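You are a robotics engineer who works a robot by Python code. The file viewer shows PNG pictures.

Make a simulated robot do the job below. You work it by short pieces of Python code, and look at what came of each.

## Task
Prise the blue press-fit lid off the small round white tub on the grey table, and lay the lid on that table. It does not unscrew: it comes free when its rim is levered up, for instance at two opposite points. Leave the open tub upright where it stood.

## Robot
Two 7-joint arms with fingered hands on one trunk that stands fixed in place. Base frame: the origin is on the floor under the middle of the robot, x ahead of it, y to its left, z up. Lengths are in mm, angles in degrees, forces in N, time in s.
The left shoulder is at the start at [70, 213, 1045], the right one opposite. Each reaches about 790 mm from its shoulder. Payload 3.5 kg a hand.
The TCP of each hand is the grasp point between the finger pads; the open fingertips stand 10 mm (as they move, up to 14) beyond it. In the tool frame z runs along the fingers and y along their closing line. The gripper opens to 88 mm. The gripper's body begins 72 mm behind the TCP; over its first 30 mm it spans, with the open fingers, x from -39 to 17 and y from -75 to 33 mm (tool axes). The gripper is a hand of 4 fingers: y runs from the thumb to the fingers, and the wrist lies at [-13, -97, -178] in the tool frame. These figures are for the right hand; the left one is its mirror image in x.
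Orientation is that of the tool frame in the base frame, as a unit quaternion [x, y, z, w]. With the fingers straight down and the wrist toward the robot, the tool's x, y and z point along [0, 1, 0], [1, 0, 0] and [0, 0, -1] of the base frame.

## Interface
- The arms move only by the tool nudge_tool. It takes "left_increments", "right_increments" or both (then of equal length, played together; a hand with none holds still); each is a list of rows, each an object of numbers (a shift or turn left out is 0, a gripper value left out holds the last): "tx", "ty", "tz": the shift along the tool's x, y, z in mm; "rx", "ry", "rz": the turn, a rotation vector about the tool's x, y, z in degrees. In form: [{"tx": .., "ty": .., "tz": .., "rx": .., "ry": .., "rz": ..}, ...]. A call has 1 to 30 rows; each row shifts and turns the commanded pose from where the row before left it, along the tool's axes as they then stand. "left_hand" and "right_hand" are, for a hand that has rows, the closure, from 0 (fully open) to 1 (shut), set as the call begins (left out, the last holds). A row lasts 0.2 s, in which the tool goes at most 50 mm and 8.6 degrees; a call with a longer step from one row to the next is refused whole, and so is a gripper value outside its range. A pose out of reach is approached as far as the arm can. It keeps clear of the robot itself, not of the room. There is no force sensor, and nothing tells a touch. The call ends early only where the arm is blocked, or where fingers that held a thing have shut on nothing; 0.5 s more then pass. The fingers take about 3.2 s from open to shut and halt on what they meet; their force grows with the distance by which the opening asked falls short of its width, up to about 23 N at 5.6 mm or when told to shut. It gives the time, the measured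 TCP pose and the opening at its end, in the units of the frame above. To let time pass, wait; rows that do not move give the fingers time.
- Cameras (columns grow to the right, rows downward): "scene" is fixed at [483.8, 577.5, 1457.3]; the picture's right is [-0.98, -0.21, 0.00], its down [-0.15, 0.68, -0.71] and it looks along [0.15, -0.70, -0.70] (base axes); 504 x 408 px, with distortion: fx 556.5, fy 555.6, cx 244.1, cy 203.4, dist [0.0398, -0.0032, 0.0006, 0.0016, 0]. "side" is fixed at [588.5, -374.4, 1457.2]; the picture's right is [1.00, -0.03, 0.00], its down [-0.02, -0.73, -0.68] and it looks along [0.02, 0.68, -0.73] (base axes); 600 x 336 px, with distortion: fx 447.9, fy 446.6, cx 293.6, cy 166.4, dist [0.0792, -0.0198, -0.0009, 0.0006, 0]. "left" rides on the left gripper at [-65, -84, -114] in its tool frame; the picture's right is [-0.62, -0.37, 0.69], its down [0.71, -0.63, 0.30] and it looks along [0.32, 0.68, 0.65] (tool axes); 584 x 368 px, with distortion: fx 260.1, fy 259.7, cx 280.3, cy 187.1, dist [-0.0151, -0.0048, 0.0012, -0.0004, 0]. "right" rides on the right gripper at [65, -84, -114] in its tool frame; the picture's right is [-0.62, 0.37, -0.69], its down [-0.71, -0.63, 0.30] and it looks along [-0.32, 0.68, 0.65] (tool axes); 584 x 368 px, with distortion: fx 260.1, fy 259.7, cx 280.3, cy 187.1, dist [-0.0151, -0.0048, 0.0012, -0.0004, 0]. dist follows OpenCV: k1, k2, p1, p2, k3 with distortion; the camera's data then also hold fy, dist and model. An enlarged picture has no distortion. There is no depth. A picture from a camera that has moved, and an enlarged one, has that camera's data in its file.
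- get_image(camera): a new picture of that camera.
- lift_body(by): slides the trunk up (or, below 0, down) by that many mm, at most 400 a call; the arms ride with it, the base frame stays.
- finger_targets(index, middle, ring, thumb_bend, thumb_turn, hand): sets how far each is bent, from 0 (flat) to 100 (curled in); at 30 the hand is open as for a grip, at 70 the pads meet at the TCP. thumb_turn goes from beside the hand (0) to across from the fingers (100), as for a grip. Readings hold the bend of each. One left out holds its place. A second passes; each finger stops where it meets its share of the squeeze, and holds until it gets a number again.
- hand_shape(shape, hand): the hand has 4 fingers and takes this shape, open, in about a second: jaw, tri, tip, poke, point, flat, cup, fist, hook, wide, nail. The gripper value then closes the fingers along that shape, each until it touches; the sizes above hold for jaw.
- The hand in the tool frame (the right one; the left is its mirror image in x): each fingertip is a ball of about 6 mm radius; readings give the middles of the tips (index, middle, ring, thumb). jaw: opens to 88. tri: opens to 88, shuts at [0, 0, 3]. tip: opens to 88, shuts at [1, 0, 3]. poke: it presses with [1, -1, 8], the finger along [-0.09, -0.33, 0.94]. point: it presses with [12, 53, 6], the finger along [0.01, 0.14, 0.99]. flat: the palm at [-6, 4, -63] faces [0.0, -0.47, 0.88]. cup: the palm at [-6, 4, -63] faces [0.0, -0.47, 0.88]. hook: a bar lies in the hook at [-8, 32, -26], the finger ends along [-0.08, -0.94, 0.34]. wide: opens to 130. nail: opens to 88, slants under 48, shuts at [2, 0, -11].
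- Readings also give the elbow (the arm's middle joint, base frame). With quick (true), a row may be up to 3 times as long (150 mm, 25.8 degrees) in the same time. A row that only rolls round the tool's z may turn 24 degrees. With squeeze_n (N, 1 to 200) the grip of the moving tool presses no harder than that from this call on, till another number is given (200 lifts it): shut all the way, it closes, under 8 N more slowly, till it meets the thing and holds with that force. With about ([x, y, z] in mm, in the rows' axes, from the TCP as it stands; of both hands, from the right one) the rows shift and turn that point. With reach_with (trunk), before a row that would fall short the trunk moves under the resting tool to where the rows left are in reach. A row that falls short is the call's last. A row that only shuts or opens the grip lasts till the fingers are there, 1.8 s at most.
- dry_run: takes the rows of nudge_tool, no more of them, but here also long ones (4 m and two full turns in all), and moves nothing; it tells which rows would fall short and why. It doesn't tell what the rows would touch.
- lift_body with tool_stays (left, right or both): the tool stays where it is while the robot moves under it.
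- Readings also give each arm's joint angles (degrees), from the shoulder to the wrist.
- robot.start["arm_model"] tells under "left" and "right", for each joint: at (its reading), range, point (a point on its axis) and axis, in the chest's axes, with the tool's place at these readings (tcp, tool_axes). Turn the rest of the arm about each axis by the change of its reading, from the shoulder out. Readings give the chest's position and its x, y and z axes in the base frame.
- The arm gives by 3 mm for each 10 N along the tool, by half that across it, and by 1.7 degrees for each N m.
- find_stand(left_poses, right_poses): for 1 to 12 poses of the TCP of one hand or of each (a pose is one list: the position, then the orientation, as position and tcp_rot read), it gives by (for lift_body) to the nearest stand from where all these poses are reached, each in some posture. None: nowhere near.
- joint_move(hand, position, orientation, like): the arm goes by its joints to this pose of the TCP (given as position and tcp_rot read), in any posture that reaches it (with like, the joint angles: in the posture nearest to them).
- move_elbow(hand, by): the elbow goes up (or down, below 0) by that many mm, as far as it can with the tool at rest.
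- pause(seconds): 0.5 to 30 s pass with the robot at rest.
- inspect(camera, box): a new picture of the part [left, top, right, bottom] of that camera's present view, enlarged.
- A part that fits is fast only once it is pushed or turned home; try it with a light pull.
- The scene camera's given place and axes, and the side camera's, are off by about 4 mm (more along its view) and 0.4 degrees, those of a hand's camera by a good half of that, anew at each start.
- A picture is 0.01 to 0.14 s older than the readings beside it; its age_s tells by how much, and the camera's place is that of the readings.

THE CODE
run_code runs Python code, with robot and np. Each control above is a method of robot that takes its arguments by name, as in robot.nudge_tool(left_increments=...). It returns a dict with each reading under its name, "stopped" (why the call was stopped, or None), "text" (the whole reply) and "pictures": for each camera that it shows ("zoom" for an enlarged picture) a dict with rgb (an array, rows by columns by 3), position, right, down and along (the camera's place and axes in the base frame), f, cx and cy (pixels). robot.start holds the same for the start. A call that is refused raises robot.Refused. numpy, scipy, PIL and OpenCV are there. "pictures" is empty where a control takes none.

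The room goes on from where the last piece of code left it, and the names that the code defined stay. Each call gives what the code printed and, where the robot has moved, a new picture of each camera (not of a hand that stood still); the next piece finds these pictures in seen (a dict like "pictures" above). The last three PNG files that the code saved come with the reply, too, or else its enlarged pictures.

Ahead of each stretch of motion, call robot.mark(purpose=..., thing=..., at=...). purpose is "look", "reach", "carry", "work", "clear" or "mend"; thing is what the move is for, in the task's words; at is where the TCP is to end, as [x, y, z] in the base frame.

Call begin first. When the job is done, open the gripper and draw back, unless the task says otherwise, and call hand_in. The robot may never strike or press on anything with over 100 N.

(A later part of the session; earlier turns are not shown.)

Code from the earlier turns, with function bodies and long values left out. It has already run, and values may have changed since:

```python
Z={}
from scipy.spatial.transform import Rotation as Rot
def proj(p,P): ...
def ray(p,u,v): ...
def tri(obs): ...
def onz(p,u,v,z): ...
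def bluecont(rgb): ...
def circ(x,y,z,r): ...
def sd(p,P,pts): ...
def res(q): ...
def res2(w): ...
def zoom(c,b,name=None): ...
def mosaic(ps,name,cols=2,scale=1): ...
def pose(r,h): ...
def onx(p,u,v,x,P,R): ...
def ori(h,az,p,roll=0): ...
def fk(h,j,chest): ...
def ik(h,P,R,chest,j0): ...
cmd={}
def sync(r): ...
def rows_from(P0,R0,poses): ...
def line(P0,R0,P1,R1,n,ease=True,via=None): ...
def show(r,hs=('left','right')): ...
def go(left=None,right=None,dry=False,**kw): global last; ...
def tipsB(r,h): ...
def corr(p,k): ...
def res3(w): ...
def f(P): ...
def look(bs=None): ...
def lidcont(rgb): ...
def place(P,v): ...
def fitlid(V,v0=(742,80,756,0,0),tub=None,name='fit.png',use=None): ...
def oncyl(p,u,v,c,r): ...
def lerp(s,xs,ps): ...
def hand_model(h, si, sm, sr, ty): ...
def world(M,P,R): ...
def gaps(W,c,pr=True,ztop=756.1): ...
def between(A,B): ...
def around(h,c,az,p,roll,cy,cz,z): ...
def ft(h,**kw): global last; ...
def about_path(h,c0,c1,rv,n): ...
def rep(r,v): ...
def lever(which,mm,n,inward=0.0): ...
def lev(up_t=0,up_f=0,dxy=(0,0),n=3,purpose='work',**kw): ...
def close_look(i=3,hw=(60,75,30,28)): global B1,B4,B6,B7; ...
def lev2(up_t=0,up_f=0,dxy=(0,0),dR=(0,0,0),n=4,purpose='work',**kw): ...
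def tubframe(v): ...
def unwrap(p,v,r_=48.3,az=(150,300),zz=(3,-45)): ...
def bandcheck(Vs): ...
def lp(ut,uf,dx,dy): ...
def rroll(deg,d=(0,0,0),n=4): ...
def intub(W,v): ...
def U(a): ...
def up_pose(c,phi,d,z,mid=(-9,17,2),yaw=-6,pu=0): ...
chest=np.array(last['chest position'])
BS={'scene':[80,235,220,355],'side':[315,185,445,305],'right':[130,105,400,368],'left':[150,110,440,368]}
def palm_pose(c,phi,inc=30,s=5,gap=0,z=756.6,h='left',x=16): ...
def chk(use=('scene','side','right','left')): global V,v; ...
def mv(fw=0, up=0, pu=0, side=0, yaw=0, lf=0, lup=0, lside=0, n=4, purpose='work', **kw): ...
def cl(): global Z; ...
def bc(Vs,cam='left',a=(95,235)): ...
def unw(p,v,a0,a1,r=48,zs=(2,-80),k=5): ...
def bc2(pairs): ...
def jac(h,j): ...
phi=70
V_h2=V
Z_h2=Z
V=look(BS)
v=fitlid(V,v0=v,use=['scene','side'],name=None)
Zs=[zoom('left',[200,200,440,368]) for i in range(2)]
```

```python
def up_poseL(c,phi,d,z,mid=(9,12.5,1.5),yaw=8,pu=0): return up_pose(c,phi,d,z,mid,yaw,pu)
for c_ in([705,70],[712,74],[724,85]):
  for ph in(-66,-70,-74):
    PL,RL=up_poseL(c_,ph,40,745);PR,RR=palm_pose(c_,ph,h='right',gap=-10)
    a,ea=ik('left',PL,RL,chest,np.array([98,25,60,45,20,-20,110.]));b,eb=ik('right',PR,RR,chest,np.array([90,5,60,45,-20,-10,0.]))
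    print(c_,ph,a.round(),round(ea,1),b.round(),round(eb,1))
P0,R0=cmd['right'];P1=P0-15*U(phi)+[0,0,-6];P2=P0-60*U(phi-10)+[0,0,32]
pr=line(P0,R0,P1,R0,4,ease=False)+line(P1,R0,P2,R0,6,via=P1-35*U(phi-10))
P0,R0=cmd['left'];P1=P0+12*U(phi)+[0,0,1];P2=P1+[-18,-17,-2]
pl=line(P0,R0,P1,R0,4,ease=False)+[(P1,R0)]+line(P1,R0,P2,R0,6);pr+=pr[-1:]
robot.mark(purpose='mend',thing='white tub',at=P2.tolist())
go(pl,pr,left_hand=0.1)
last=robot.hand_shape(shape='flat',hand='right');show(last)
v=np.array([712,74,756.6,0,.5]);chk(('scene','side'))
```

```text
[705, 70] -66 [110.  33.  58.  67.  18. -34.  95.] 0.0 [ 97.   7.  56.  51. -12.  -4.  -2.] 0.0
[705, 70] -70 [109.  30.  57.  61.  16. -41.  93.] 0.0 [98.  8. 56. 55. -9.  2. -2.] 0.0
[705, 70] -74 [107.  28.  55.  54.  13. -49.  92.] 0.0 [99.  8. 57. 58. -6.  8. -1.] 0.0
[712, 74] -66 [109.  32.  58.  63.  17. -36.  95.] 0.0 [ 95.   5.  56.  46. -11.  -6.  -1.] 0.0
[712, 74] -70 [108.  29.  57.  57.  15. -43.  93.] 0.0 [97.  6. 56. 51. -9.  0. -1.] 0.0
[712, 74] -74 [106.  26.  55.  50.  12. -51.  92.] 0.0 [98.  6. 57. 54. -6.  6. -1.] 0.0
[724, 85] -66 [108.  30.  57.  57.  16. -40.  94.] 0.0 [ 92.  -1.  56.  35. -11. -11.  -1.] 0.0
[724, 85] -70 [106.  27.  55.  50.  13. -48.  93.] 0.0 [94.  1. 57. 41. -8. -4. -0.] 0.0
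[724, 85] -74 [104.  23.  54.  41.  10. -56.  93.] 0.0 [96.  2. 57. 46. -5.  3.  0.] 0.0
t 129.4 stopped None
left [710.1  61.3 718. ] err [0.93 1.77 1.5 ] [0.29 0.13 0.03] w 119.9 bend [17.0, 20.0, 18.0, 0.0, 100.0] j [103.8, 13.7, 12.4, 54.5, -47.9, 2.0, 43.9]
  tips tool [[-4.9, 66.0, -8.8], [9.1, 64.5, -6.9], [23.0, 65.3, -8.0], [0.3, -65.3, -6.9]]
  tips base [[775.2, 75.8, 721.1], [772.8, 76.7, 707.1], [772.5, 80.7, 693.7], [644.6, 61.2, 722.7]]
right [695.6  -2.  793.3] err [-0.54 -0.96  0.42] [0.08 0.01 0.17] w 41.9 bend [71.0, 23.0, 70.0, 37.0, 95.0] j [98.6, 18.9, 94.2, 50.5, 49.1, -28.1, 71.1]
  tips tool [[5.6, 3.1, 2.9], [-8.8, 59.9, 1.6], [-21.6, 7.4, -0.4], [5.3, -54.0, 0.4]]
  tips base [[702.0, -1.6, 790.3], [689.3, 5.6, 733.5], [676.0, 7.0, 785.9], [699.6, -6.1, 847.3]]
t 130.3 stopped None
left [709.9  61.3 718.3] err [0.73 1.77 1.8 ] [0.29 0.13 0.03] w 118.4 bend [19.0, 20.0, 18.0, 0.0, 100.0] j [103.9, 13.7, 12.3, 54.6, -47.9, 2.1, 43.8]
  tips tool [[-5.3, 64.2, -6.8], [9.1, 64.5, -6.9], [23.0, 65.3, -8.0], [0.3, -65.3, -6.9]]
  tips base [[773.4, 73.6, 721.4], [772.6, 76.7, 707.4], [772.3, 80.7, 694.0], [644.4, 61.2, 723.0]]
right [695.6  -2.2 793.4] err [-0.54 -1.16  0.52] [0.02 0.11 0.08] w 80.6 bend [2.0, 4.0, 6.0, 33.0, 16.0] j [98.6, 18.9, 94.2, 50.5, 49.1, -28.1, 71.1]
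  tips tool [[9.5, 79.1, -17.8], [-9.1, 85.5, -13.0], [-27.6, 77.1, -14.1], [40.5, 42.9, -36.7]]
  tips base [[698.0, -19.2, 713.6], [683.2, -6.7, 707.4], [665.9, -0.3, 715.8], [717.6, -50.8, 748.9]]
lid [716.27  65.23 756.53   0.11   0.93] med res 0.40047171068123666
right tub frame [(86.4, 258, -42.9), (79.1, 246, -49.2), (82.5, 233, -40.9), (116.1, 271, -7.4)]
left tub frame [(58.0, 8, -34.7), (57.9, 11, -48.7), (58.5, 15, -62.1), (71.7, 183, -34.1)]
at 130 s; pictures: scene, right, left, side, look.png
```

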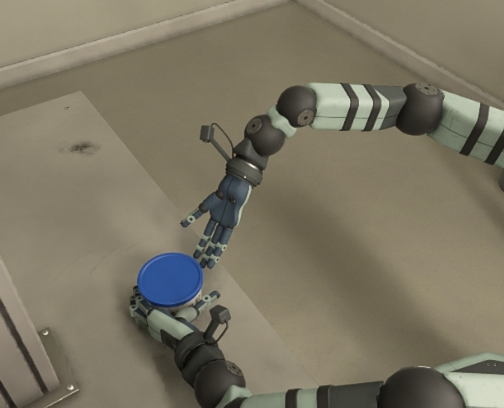

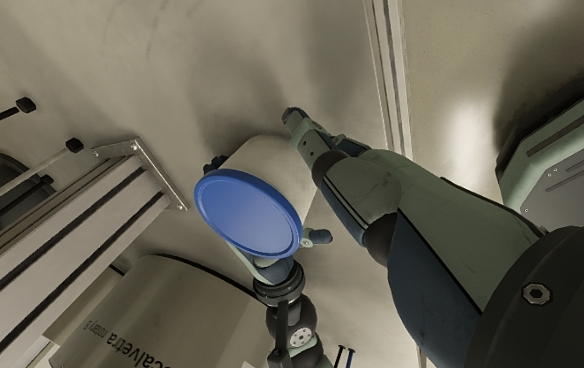

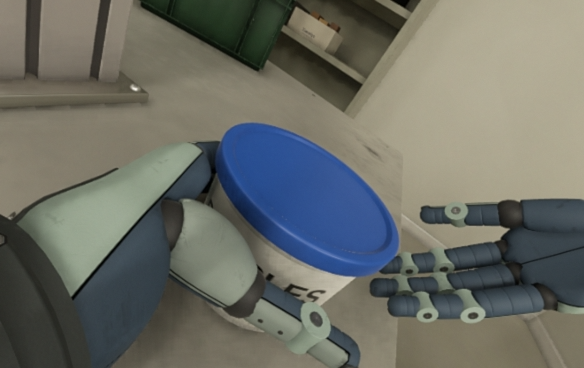

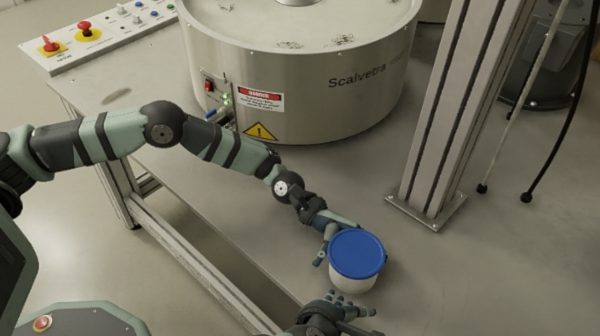

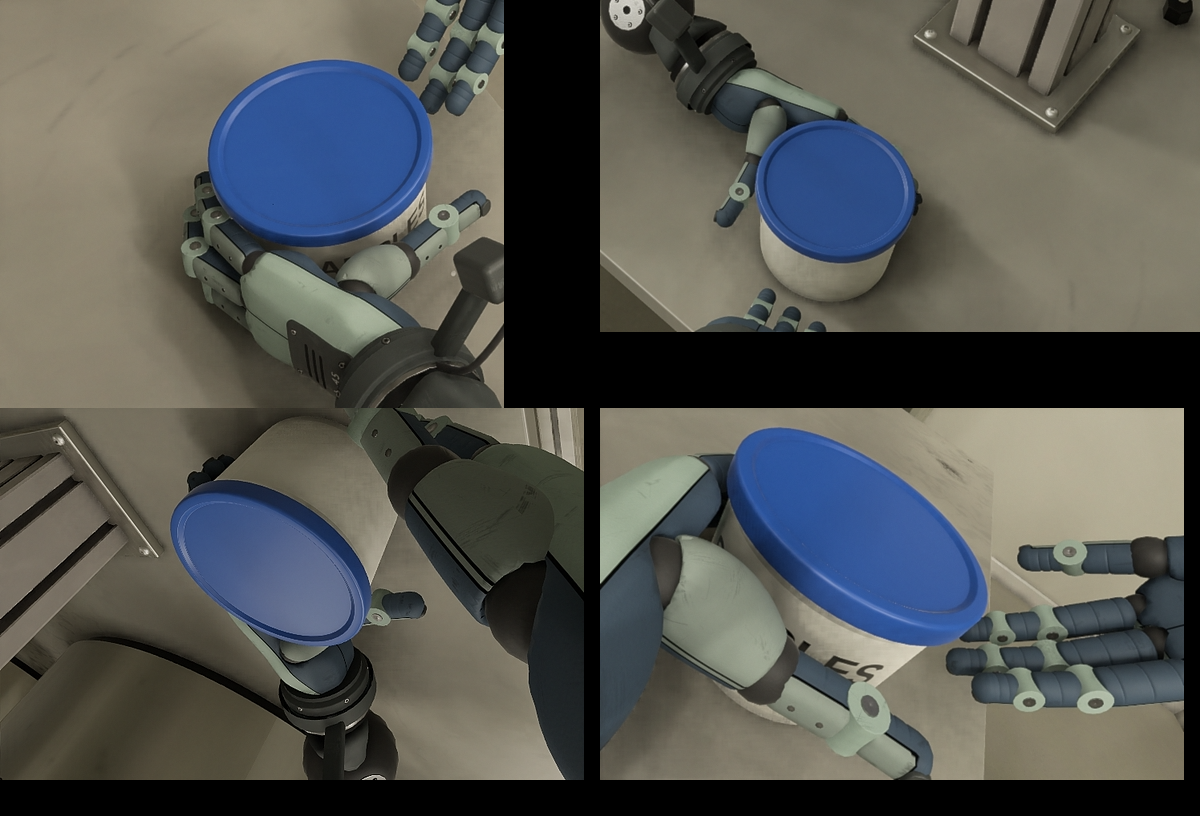

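```python
c=np.array([716.8,64.6])
for ph in(-74,-78,-82):
    PL,RL=up_poseL(c,ph,36,748);PR,RR=palm_pose(c,ph,h='right',gap=-10)
    a,ea=ik('left',PL,RL,chest,np.array([98,25,60,45,20,-20,110.]));b,eb=ik('right',PR,RR,chest,np.array([90,5,60,45,-20,-10,0.]))
    print(ph,a.round(),round(ea,1),b.round(),round(eb,1))
phi=-77
def bez(P0,R0,C1,C2,P1,R1,n,d0=2.5,d1=0):
    w=Rot.from_matrix(R0.T@R1).as_rotvec();out=[]
    for i in range(1,n+1):
        s=i/n;s=.5*s+.5*(3*s*s-2*s**3);q=np.clip((i-d0)/(n-d0-d1),0,1);q=.6*q+.4*(3*q*q-2*q**3)
        out.append(((1-s)**3*P0+3*s*(1-s)**2*np.array(C1)+3*s*s*(1-s)*np.array(C2)+s**3*P1,R0@Rot.from_rotvec(w*q).as_matrix()))
    return out
def clear_of(path,M,c):
    m=[]
    for P,R in path:
        W=world(M,P,R);o=gaps(W,c,pr=False,ztop=756.6);m.append((min(min(g) for g in o.values()),min((p[:,2]-r).min() for p,r in W.values())-680))
    return np.array(m)
def flat_model(h):
    M=hand_model(h,1,1,1,-54);sg=np.array([1 if h=='right' else -1,1,1])
    for n,a,b,r in(('index',(8,26,-64),(10,80,-20),7),('middle',(-9,29,-64),(-9,89,-15),7),('ring',(-27,25,-66),(-27,80,-17),7),('thumb',(20,0,-62),(38,46,-38),7.5),('thenar',(8,-23,-75),(20,0,-62),12)):
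        M[n]=(np.linspace(a,b,15)*sg,np.full(15,float(r)))
    return M
n=16
PL,RL=up_poseL(c,phi,52+20,754,pu=-1)
pl=bez(*cmd['left'],[706,120,728],[706,155,768],PL,RL,n)
PR,RR=palm_pose(c,phi,h='right',gap=9,s=2)
pr=bez(*cmd['right'],[700,-5,793],[722,30,760],PR,RR,n,0,3)
print(PL,PR,np.degrees(np.linalg.norm(Rot.from_matrix(cmd['right'][1].T@RR).as_rotvec())))
print(clear_of(pl,hand_model('left',.75,.75,.75,-65),c).T.round(1));print(clear_of(pr,flat_model('right'),c).T.round(1))
print(go(pl,pr,dry=True)['text'][:200])
print(max(np.linalg.norm([r_[k] for k in('rx','ry','rz')]) for r_ in rows_from(*cmd['right'],pr)),max(np.linalg.norm([r_[k] for k in('rx','ry','rz')]) for r_ in rows_from(*cmd['left'],pl)))
```

```text
-74 [106.  24.  55.  47.  12. -51.  93.] 0.0 [97.  7. 57. 53. -7.  5. -1.] 0.0
-78 [103.  20.  53.  37.   8. -60.  93.] 0.0 [98.  7. 58. 56. -4. 11.  0.] 0.0
-82 [ 96.  12.  52.  17.   2. -74.  96.] 0.0 [99.  7. 59. 58. -1. 16.  1.] 0.0
[708.55 139.18 766.52] [741.04  66.97 741.73] 109.33676042485516
[[ 3.3  7.4 11.5 16.2 21.6 24.6 30.2 35.1 37.4 38.6 38.6 37.6 36.  33.5 30.8 28.4]
 [ 7.8  9.9 10.4  8.6  6.8  5.4  4.4  4.   4.2  5.1  6.5  8.3 10.2 11.4 11.9 12.4]]
[[27.9 31.  33.  35.7 39.3 43.2 47.  48.3 46.4 39.3 31.7 24.2 17.  10.3  4.9  0.8]
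 [15.9 16.3 17.8 20.2 21.9 25.2 30.  36.  42.8 49.7 56.2 61.8 64.8 61.3 58.5 56.4]]
every row is in reach
left fingertips at the last pose, as now bent (base frame): [[711.0, 151.0, 705.0], [698.0, 145.0, 704.0], [684.0, 143.0, 704.0], [707.0, 147.0, 834.0]]
right fingertips at the l
10.082670761072215 8.0153276992756
at 130 s; pictures: scene, side
```

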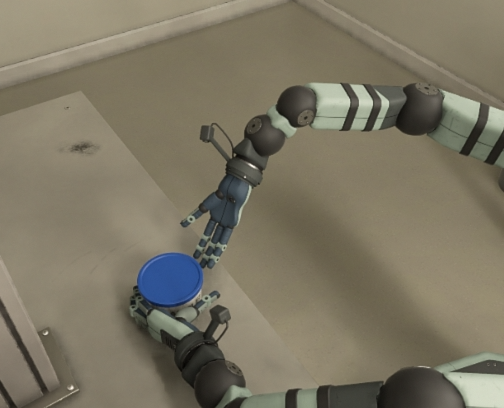

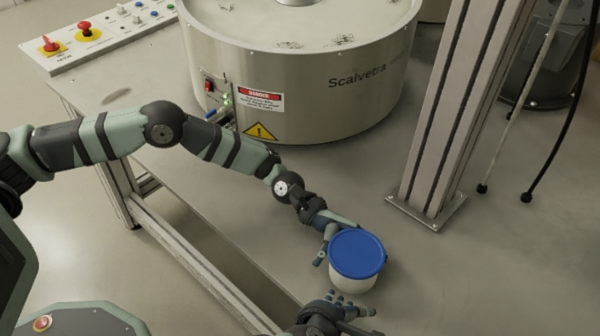

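```python
n=18;phi=-76
PL,RL=up_poseL(c,phi,52+16,754,pu=-1)
pl=bez(*cmd['left'],[706,120,734],[706,152,773],PL,RL,n)
PR,RR=palm_pose(c,phi,h='right',gap=8,s=2)
pr=bez(*cmd['right'],[700,-5,793],[722,30,760],PR,RR,n,0,2)
robot.mark(purpose='reach',thing='rim of the blue lid',at=PL.tolist())
go(pl,pr)
ft('left',index=64,middle=28,ring=64)
PL,RL=up_poseL(c,phi,52+7,737.5,pu=-1);PR,RR=palm_pose(c,phi,h='right',gap=1,s=2)
go(line(*cmd['left'],PL,RL,4),line(*cmd['right'],PR,RR,4))
BS={'scene':[100,225,240,345],'side':[300,200,430,320],'right':[50,150,420,368],'left':[190,130,430,330]}
chk(('scene','side'))
```

```text
t 135.2 stopped None
left [708.6 136.5 767.9] err [0.39 1.36 1.38] [0.14 0.08 0.1 ] w 118.4 bend [19.0, 20.0, 18.0, 0.0, 100.0] j [109.4, 23.6, 34.1, 44.3, -21.3, -56.9, 117.8]
  tips tool [[-5.3, 64.2, -6.8], [9.1, 64.5, -6.9], [23.0, 65.3, -8.0], [0.3, -65.3, -6.9]]
  tips base [[710.4, 146.0, 703.8], [697.1, 140.7, 703.6], [683.8, 136.5, 702.8], [706.2, 141.6, 833.3]]
right [741.8  67.4 741.9] err [ 1.05 -0.96  0.17] [ 0.29 -0.04 -0.01] w 80.6 bend [1.0, 0.0, 0.0, 70.0, 0.0] j [95.9, 10.3, 63.3, 55.1, -3.5, 5.9, -6.4]
  tips tool [[10.4, 79.8, -21.6], [-9.6, 88.5, -15.9], [-26.8, 81.8, -20.6], [34.4, 47.5, -38.6]]
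  tips base [[810.8, 39.2, 779.1], [823.1, 32.9, 761.3], [817.5, 21.8, 746.9], [772.4, 42.1, 799.8]]
t 136.4 stopped None
left [708.6 136.4 768. ] err [0.39 1.26 1.48] [0.05 0.14 0.19] w 80.0 bend [48.0, 28.0, 50.0, 0.0, 100.0] j [109.4, 23.6, 34.1, 44.3, -21.3, -56.9, 117.8]
  tips tool [[-6.1, 30.4, 3.7], [9.1, 53.3, 2.6], [23.6, 28.4, 1.3], [0.0, -63.4, -6.7]]
  tips base [[715.4, 135.8, 737.5], [700.7, 131.5, 714.7], [687.0, 126.8, 739.6], [706.6, 141.5, 831.5]]
right [741.8  67.6 741.8] err [ 1.05 -0.76  0.07] [ 0.24 -0.07  0.06] w 80.6 bend [1.0, 0.0, 0.0, 70.0, 0.0] j [95.9, 10.2, 63.3, 55.1, -3.5, 5.9, -6.4]
  tips tool [[10.4, 79.8, -21.6], [-9.6, 88.5, -15.9], [-26.8, 81.8, -20.6], [34.4, 47.5, -38.6]]
  tips base [[810.8, 39.5, 779.1], [823.1, 33.2, 761.3], [817.6, 22.1, 746.8], [772.4, 42.4, 799.7]]
t 137.7 stopped None
left [710.5 128.7 751. ] err [0.11 2.29 0.98] [-0.1   0.03  0.11] w 63.8 bend [64.0, 28.0, 65.0, 0.0, 100.0] j [107.5, 22.8, 34.3, 44.1, -21.2, -55.2, 117.0]
  tips tool [[-4.7, 12.0, 3.0], [9.1, 53.3, 2.6], [22.7, 12.0, -0.4], [0.7, -65.7, -7.7]]
  tips base [[715.9, 127.9, 738.9], [702.7, 123.6, 697.7], [689.2, 120.7, 739.0], [707.4, 134.6, 816.8]]
right [737.7  73.7 743.2] err [-1.36 -1.46  1.47] [ 0.24 -0.07  0.06] w 80.6 bend [1.0, 0.0, 0.0, 70.0, 0.0] j [96.1, 9.6, 63.4, 55.6, -3.1, 7.0, -6.2]
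  tips tool [[10.4, 79.8, -21.6], [-9.6, 88.5, -15.9], [-26.8, 81.8, -20.6], [34.4, 47.5, -38.6]]
  tips base [[806.7, 45.6, 780.5], [819.0, 39.3, 762.7], [813.5, 28.2, 748.2], [768.3, 48.5, 801.1]]
lid [716.5   64.82 755.86   0.8    0.86] med res 0.5645763833517425
right tub frame [(92.0, 348, 25.5), (105.6, 346, 7.8), (103.7, 339, -6.5), (53.9, 343, 45.8)]
left tub frame [(62.8, 90, -17.8), (59.5, 103, -59.1), (61.9, 116, -17.8), (71.3, 98, 59.9)]
at 138 s; pictures: scene, right, left, side, look.png
```

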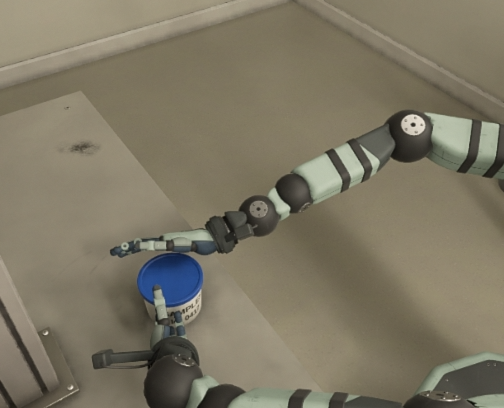

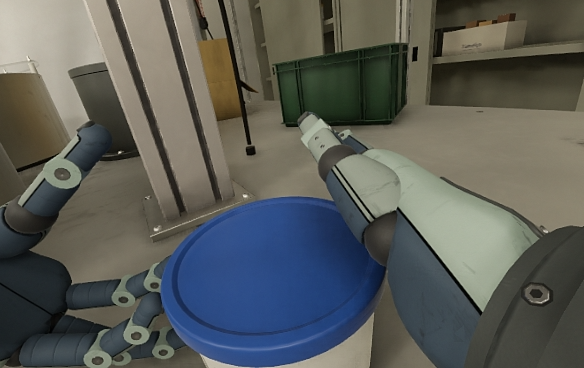

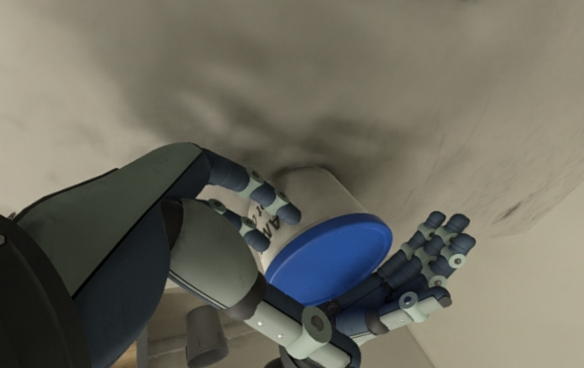

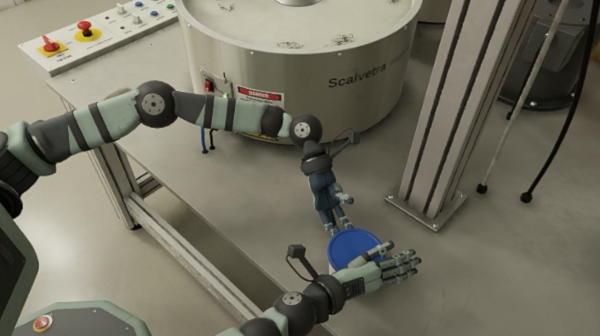

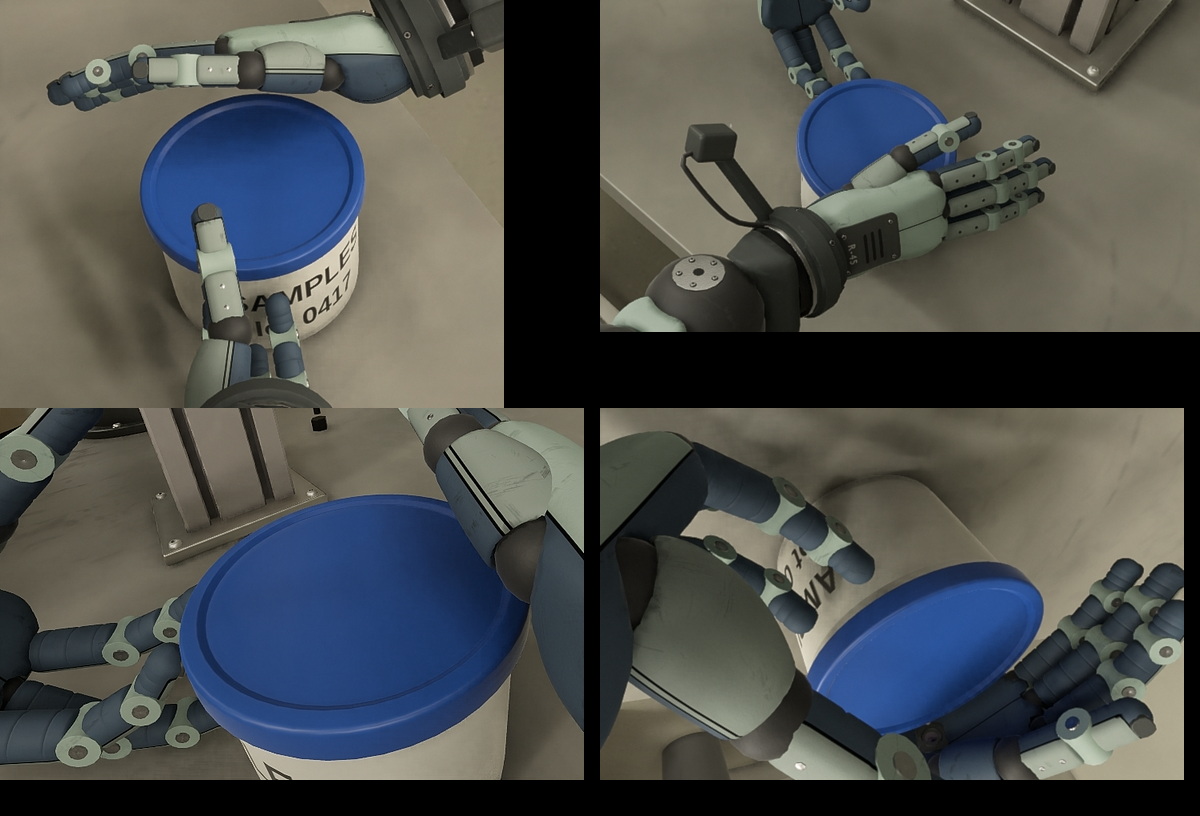

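```python
HK,FU='left','right'
def mv(fw=0,up=0,pu=0,side=0,yaw=0,lf=0,lup=0,lside=0,n=4,purpose='work',**kw):
    tr=tipsB(last,HK);P,R=pose(last,HK);b=(tr[0]+tr[2])/2+cmd[HK][0]-P
    ph=about_path(HK,b,b+fw*U(phi)+side*U(phi-90)+[0,0,up],U(phi-90)*pu+np.array([0,0,yaw]),n)
    pf=line(*cmd[FU],cmd[FU][0]-lf*U(phi)+lside*U(phi-90)+[0,0,lup],cmd[FU][1],n)
    robot.mark(purpose=purpose,thing='rim of the blue lid',at=ph[-1][0].tolist())
    return go(**{HK:ph,FU:pf},**kw)
def cl():
    global Z
    Z=[zoom('left',[235,175,335,275]),zoom('right',[90,235,220,368]),zoom('side',[325,215,375,255]),zoom('right',[150,270,390,368])]
    mosaic(Z,'close.png',scale=1.3)
def chk(use=('scene','right')):
    global V,v
    V=look(BS);cl();v=fitlid(V,v0=v,use=list(use),name=None);tubframe(v)
mv(fw=23,up=1,pu=-1.5,yaw=-1.5,side=1,lf=15,lup=-4,n=8)
chk();V_h3=V;Z_h3=Z
```

```text
t 139.8 stopped None
left [715.6 115.9 751.4] err [ 0.43 12.57  0.32] [0.79 0.36 0.71] w 63.0 bend [63.0, 28.0, 65.0, 0.0, 100.0] j [105.8, 19.3, 35.3, 38.6, -19.0, -58.6, 116.8]
  tips tool [[-4.0, 13.0, 4.2], [9.1, 53.3, 2.6], [22.1, 12.9, 0.0], [0.7, -65.7, -7.7]]
  tips base [[720.6, 114.2, 738.2], [707.0, 113.1, 698.0], [694.8, 108.6, 738.5], [713.4, 119.2, 817.4]]
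right [740.2  78.2 743.1] err [  4.77 -11.51   5.37] [ 0.05 -0.33 -0.32] w 80.6 bend [1.0, 0.0, 0.0, 70.0, 0.0] j [95.8, 8.3, 63.3, 53.8, -2.9, 6.9, -6.0]
  tips tool [[10.4, 79.8, -21.6], [-9.6, 88.5, -15.9], [-26.8, 81.8, -20.6], [34.4, 47.5, -38.6]]
  tips base [[808.9, 49.8, 780.8], [821.2, 43.3, 763.1], [815.6, 32.2, 748.6], [770.4, 53.0, 801.3]]
lid [721.73  59.38 752.81   3.06  -0.81] med res 3.315962408475924
right tub frame [(88.1, 355, 26.5), (100.9, 351, 8.8), (97.7, 344, -4.9), (49.9, 356, 47.6)]
left tub frame [(53.9, 92, -17.5), (53.2, 107, -57.2), (55.6, 119, -16.3), (63.5, 96, 61.5)]
at 140 s; pictures: scene, right, left, side, look.png, close.png
```

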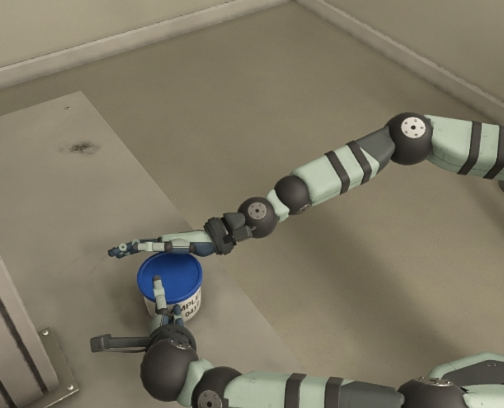

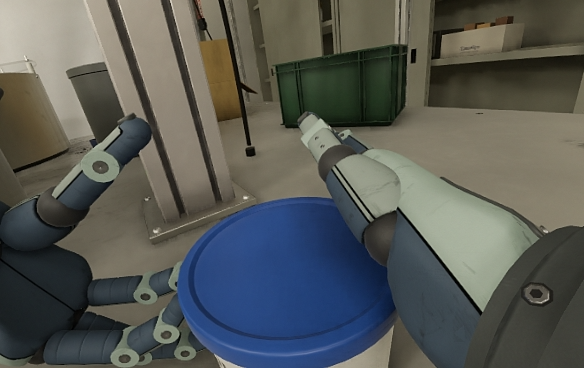

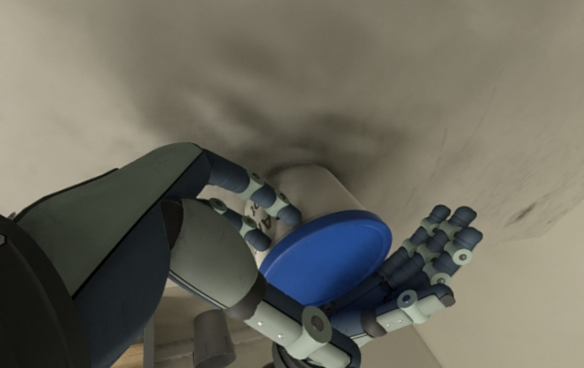

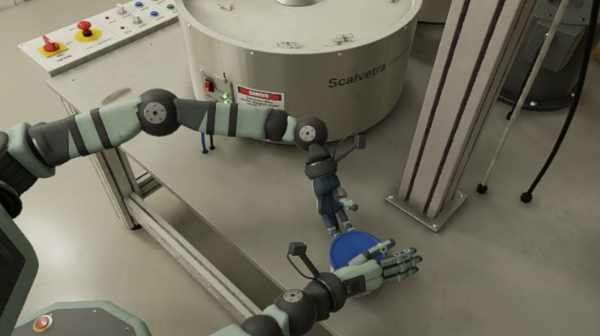

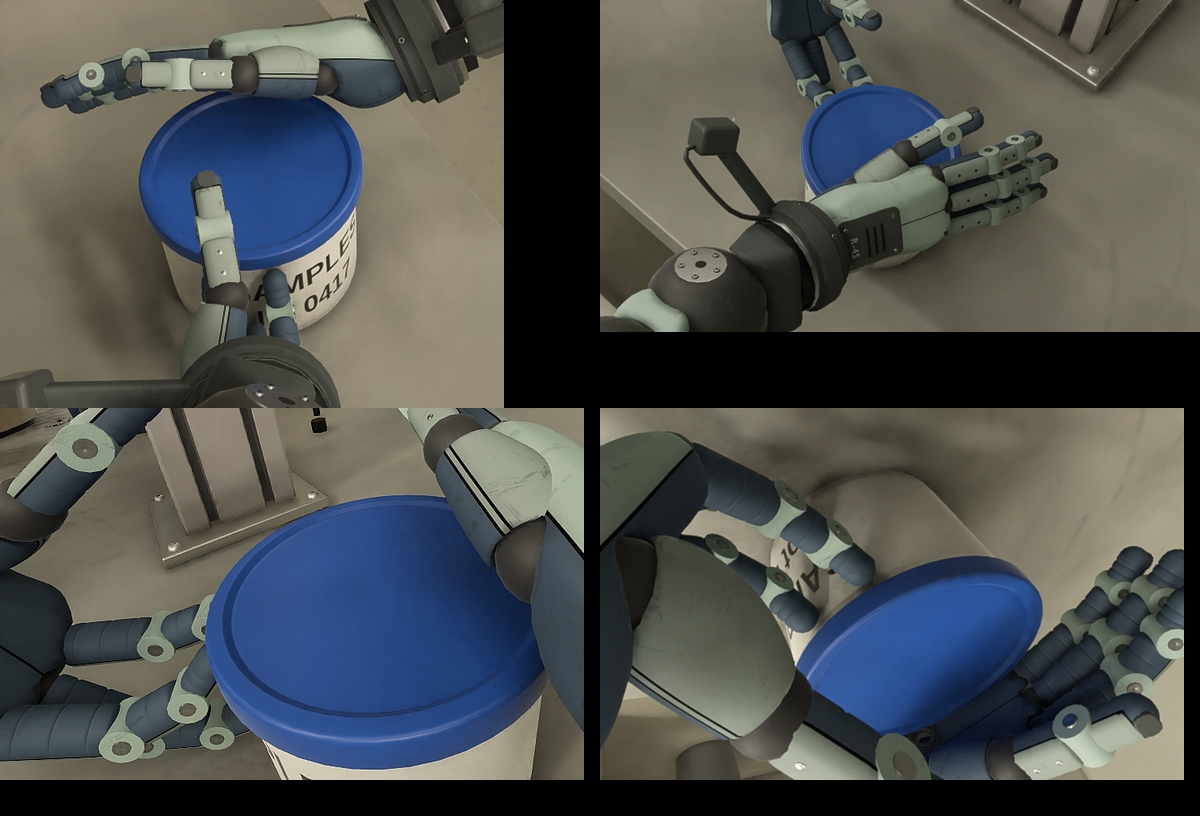

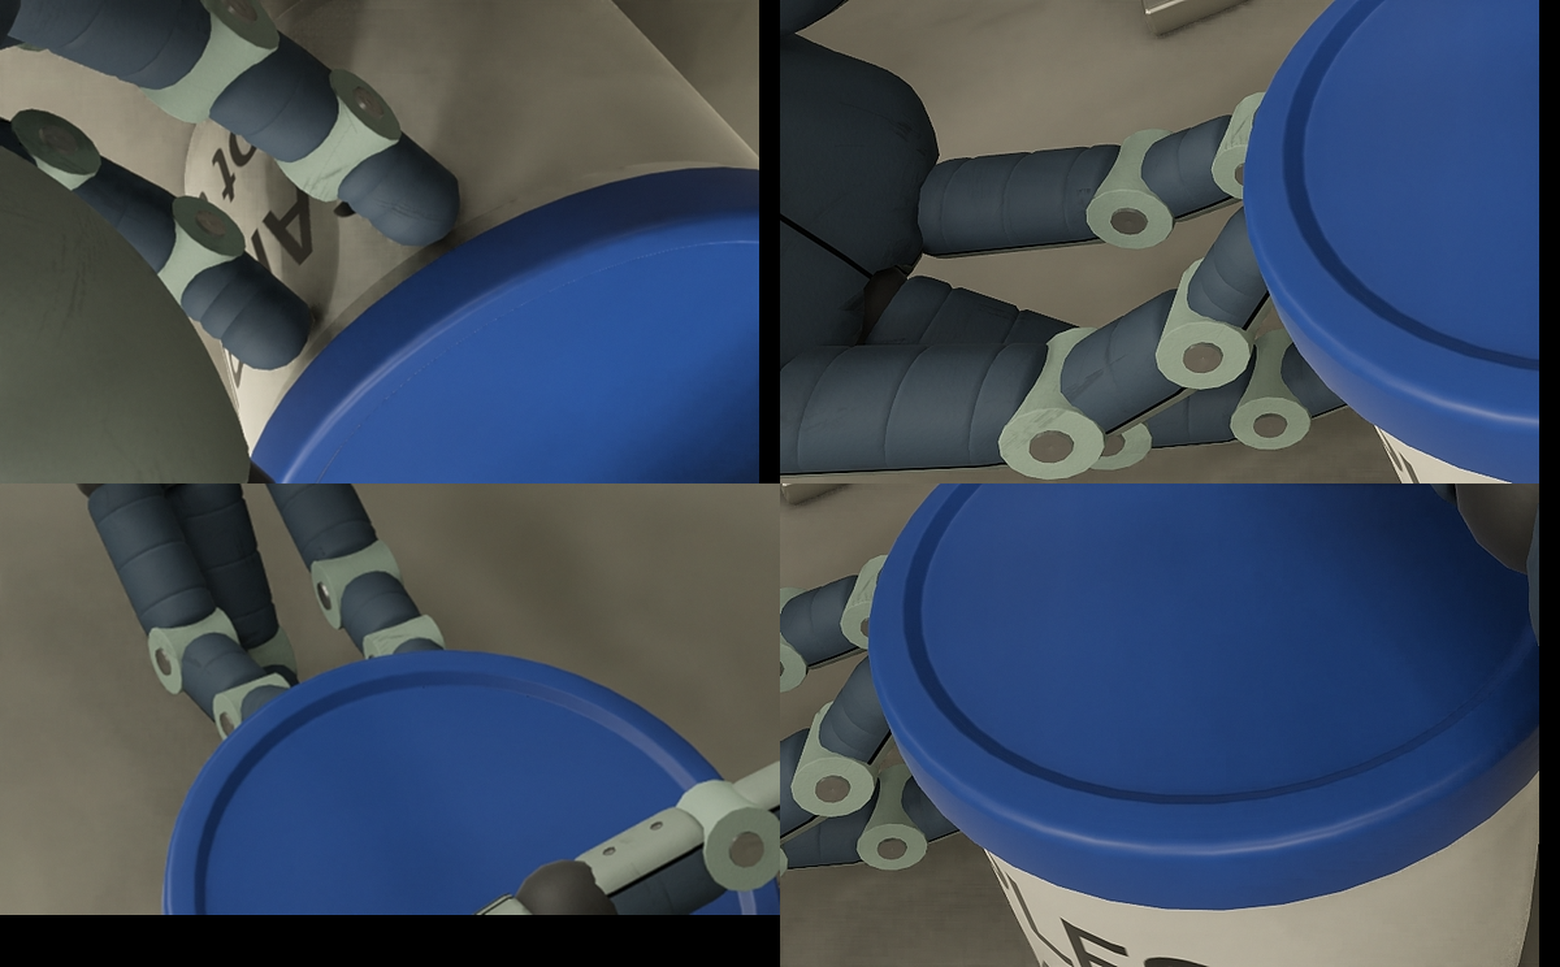

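```python
v=fitlid(V,v0=np.array([718,60,756.6,0,.5]),use=['scene','side'],name=None);tubframe(v)
mv(fw=2,up=8,pu=0,lf=2,lup=-2,n=4)
ft('left',middle=24)
chk(('scene','side'))
```

```text
lid [719.04  59.02 752.7    5.62   0.99] med res 2.147136056253182
right tub frame [(89.8, 356, 29.6), (103.1, 352, 12.7), (100.3, 344, -0.6), (50.9, 359, 49.3)]
left tub frame [(53.5, 88, -19.8), (49.9, 103, -59.8), (53.7, 117, -19.2), (66.5, 95, 58.5)]
t 141.1 stopped None
left [714.3 111.8 757.3] err [-1.35 10.41 -1.78] [1.08 0.59 0.04] w 62.5 bend [65.0, 27.0, 69.0, 0.0, 100.0] j [106.6, 19.1, 35.3, 38.8, -18.6, -59.5, 116.9]
  tips tool [[-4.0, 13.0, 4.2], [8.7, 53.7, 3.4], [20.8, 7.8, -0.7], [0.7, -65.7, -7.7]]
  tips base [[719.2, 110.1, 744.1], [706.1, 108.8, 703.5], [694.4, 105.6, 749.6], [712.4, 114.8, 823.4]]
right [740.7  76.9 742.4] err [  5.75 -14.75   6.67] [-0.07 -0.29 -0.22] w 80.6 bend [1.0, 0.0, 0.0, 70.0, 0.0] j [95.9, 8.7, 63.1, 54.2, -3.1, 6.7, -6.1]
  tips tool [[10.4, 79.8, -21.6], [-9.6, 88.5, -15.9], [-26.8, 81.8, -20.6], [34.4, 47.5, -38.6]]
  tips base [[809.4, 48.7, 780.1], [821.8, 42.2, 762.4], [816.2, 31.1, 748.0], [771.0, 51.9, 800.6]]
t 142.8 stopped None
left [714.  112.9 758.6] err [-1.65 11.51 -0.48] [0.89 0.72 0.36] w 64.3 bend [63.0, 22.0, 70.0, 0.0, 100.0] j [106.6, 19.0, 35.4, 38.7, -18.5, -59.5, 117.1]
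  tips tool [[-5.6, 12.2, 3.9], [10.2, 61.5, 0.7], [23.9, 7.5, -1.7], [0.7, -65.7, -7.7]]
  tips base [[720.3, 112.0, 746.2], [703.2, 112.1, 697.2], [690.9, 106.4, 751.3], [712.2, 116.1, 824.7]]
right [739.   76.9 742.2] err [  4.05 -14.75   6.47] [-0.07 -0.29 -0.22] w 80.6 bend [1.0, 0.0, 0.0, 70.0, 0.0] j [95.9, 8.7, 63.1, 54.6, -3.1, 7.2, -6.1]
  tips tool [[10.4, 79.8, -21.6], [-9.6, 88.5, -15.9], [-26.8, 81.8, -20.6], [34.4, 47.5, -38.6]]
  tips base [[807.7, 48.7, 779.9], [820.1, 42.2, 762.2], [814.5, 31.1, 747.8], [769.3, 51.9, 800.4]]
lid [713.25  55.92 759.3    6.48   1.56] med res 1.0160850552590186
right tub frame [(94.2, 357, 23.0), (107.6, 353, 6.4), (104.7, 346, -6.8), (55.3, 1, 42.3)]
left tub frame [(54.7, 82, -19.2), (49.6, 100, -68.2), (54.0, 114, -14.1), (67.2, 92, 58.1)]
at 143 s; pictures: scene, left, side, look.png, close.png
```

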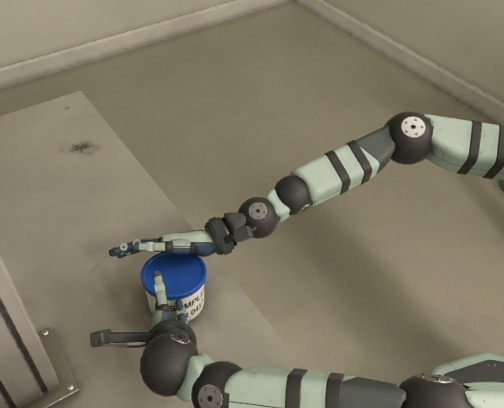

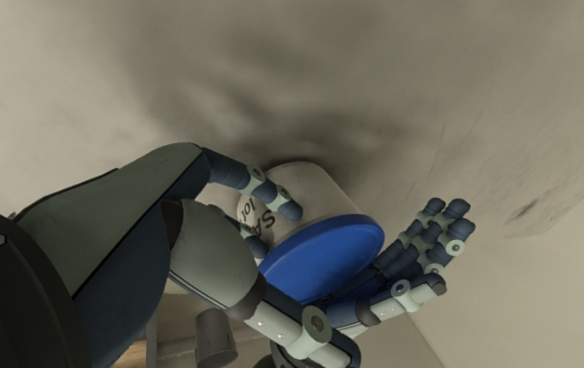

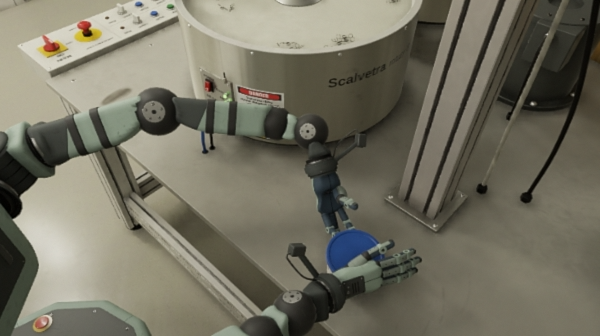

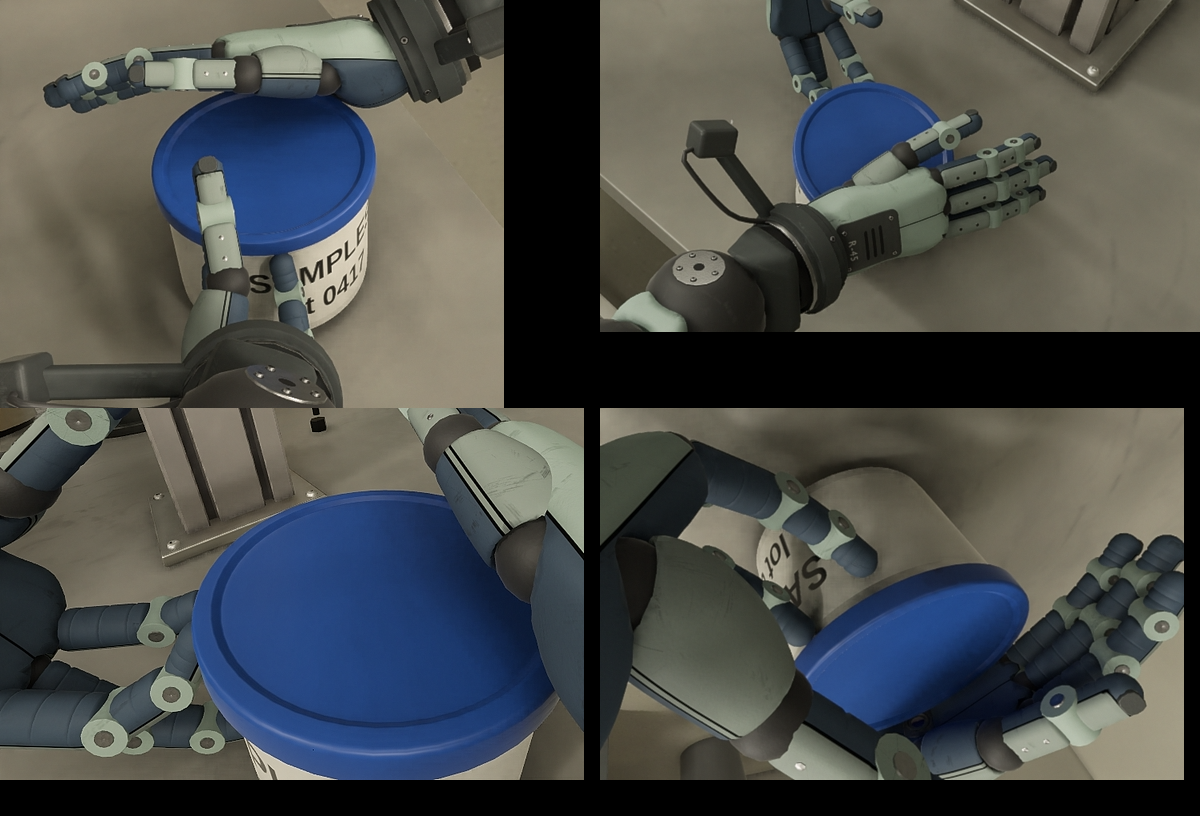

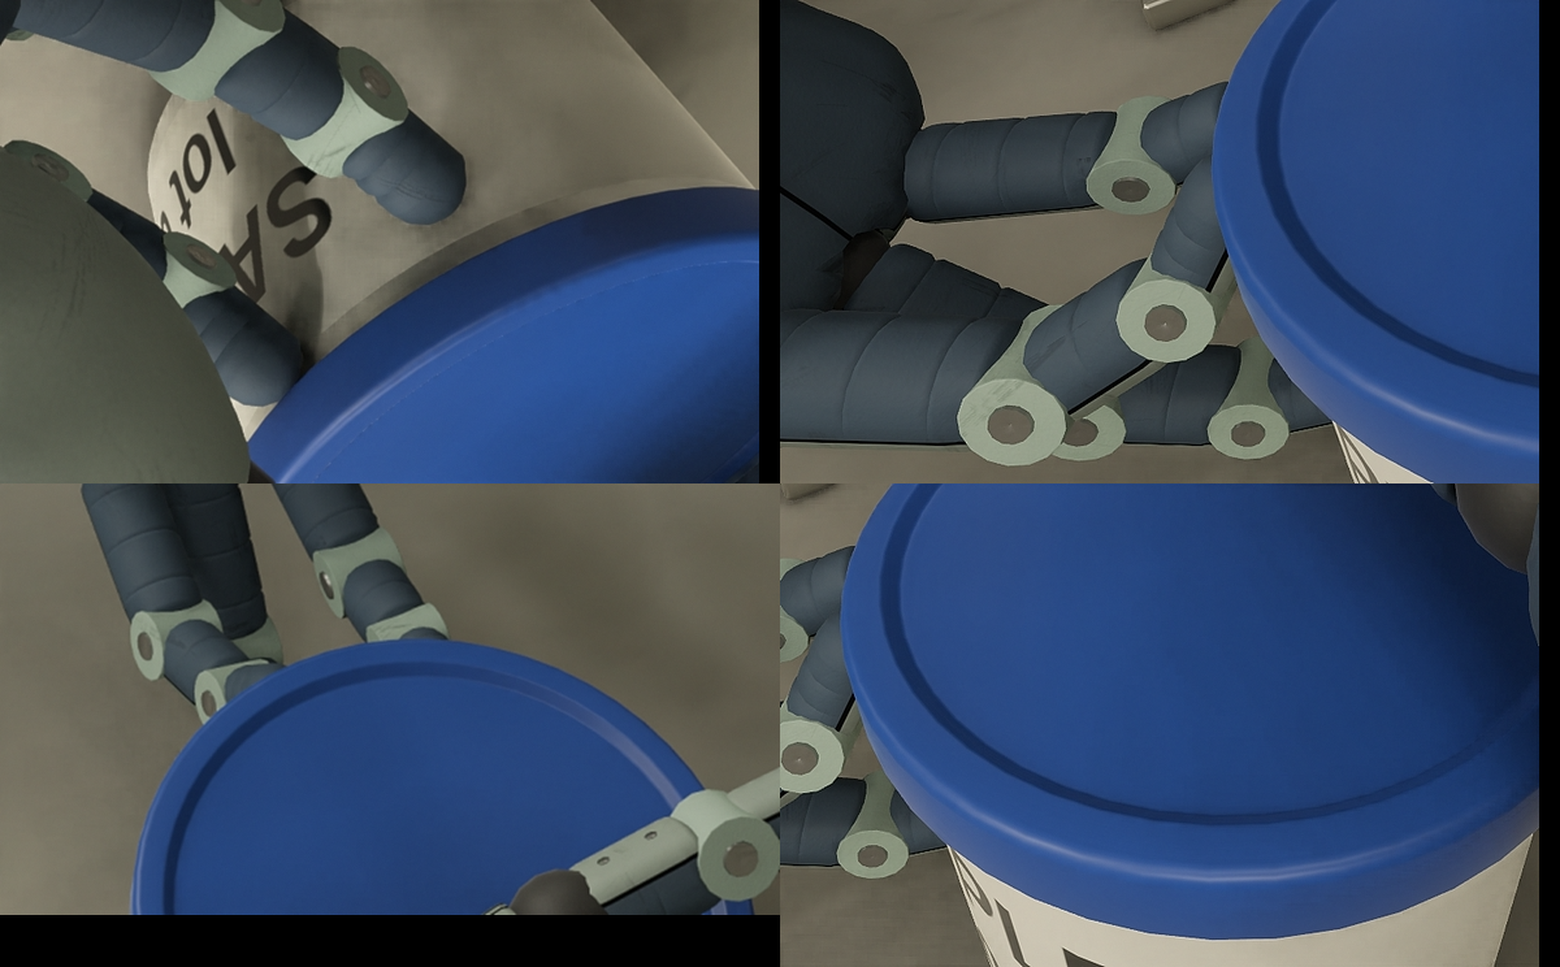

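```python
mv(fw=1.5,up=3,pu=4.5,side=1,lf=1,lup=-1,n=5)
chk(('scene','side'))
```

```text
t 144.4 stopped None
left [713.8 113.8 760.5] err [-1.06 13.36 -1.42] [ 1.39  0.86 -0.22] w 57.6 bend [71.0, 19.0, 70.0, 0.0, 100.0] j [104.8, 20.8, 38.7, 39.0, -20.1, -58.9, 116.7]
  tips tool [[-3.9, 6.7, 2.1], [9.5, 67.5, -1.8], [21.6, 8.3, -1.3], [0.7, -65.7, -7.7]]
  tips base [[718.1, 113.1, 753.8], [703.7, 111.5, 693.1], [693.0, 107.4, 752.4], [711.0, 121.4, 826.2]]
right [741.3  78.3 742.3] err [  6.6  -14.32   7.57] [-0.07 -0.29 -0.22] w 80.6 bend [1.0, 0.0, 0.0, 70.0, 0.0] j [95.7, 8.2, 63.1, 53.4, -3.1, 6.5, -6.1]
  tips tool [[10.4, 79.8, -21.6], [-9.6, 88.5, -15.9], [-26.8, 81.8, -20.6], [34.4, 47.5, -38.6]]
  tips base [[810.0, 50.1, 780.0], [822.4, 43.6, 762.3], [816.8, 32.5, 747.9], [771.6, 53.3, 800.5]]
lid [714.62  56.6  759.49   6.89   0.77] med res 0.9982867251317238
right tub frame [(95.4, 358, 21.6), (108.5, 353, 4.9), (105.3, 346, -8.1), (56.8, 2, 41.4)]
left tub frame [(55.5, 86, -12.4), (47.7, 103, -72.5), (54.1, 113, -13.2), (72.5, 93, 58.4)]
at 144 s; pictures: scene, left, side, look.png, close.png
```

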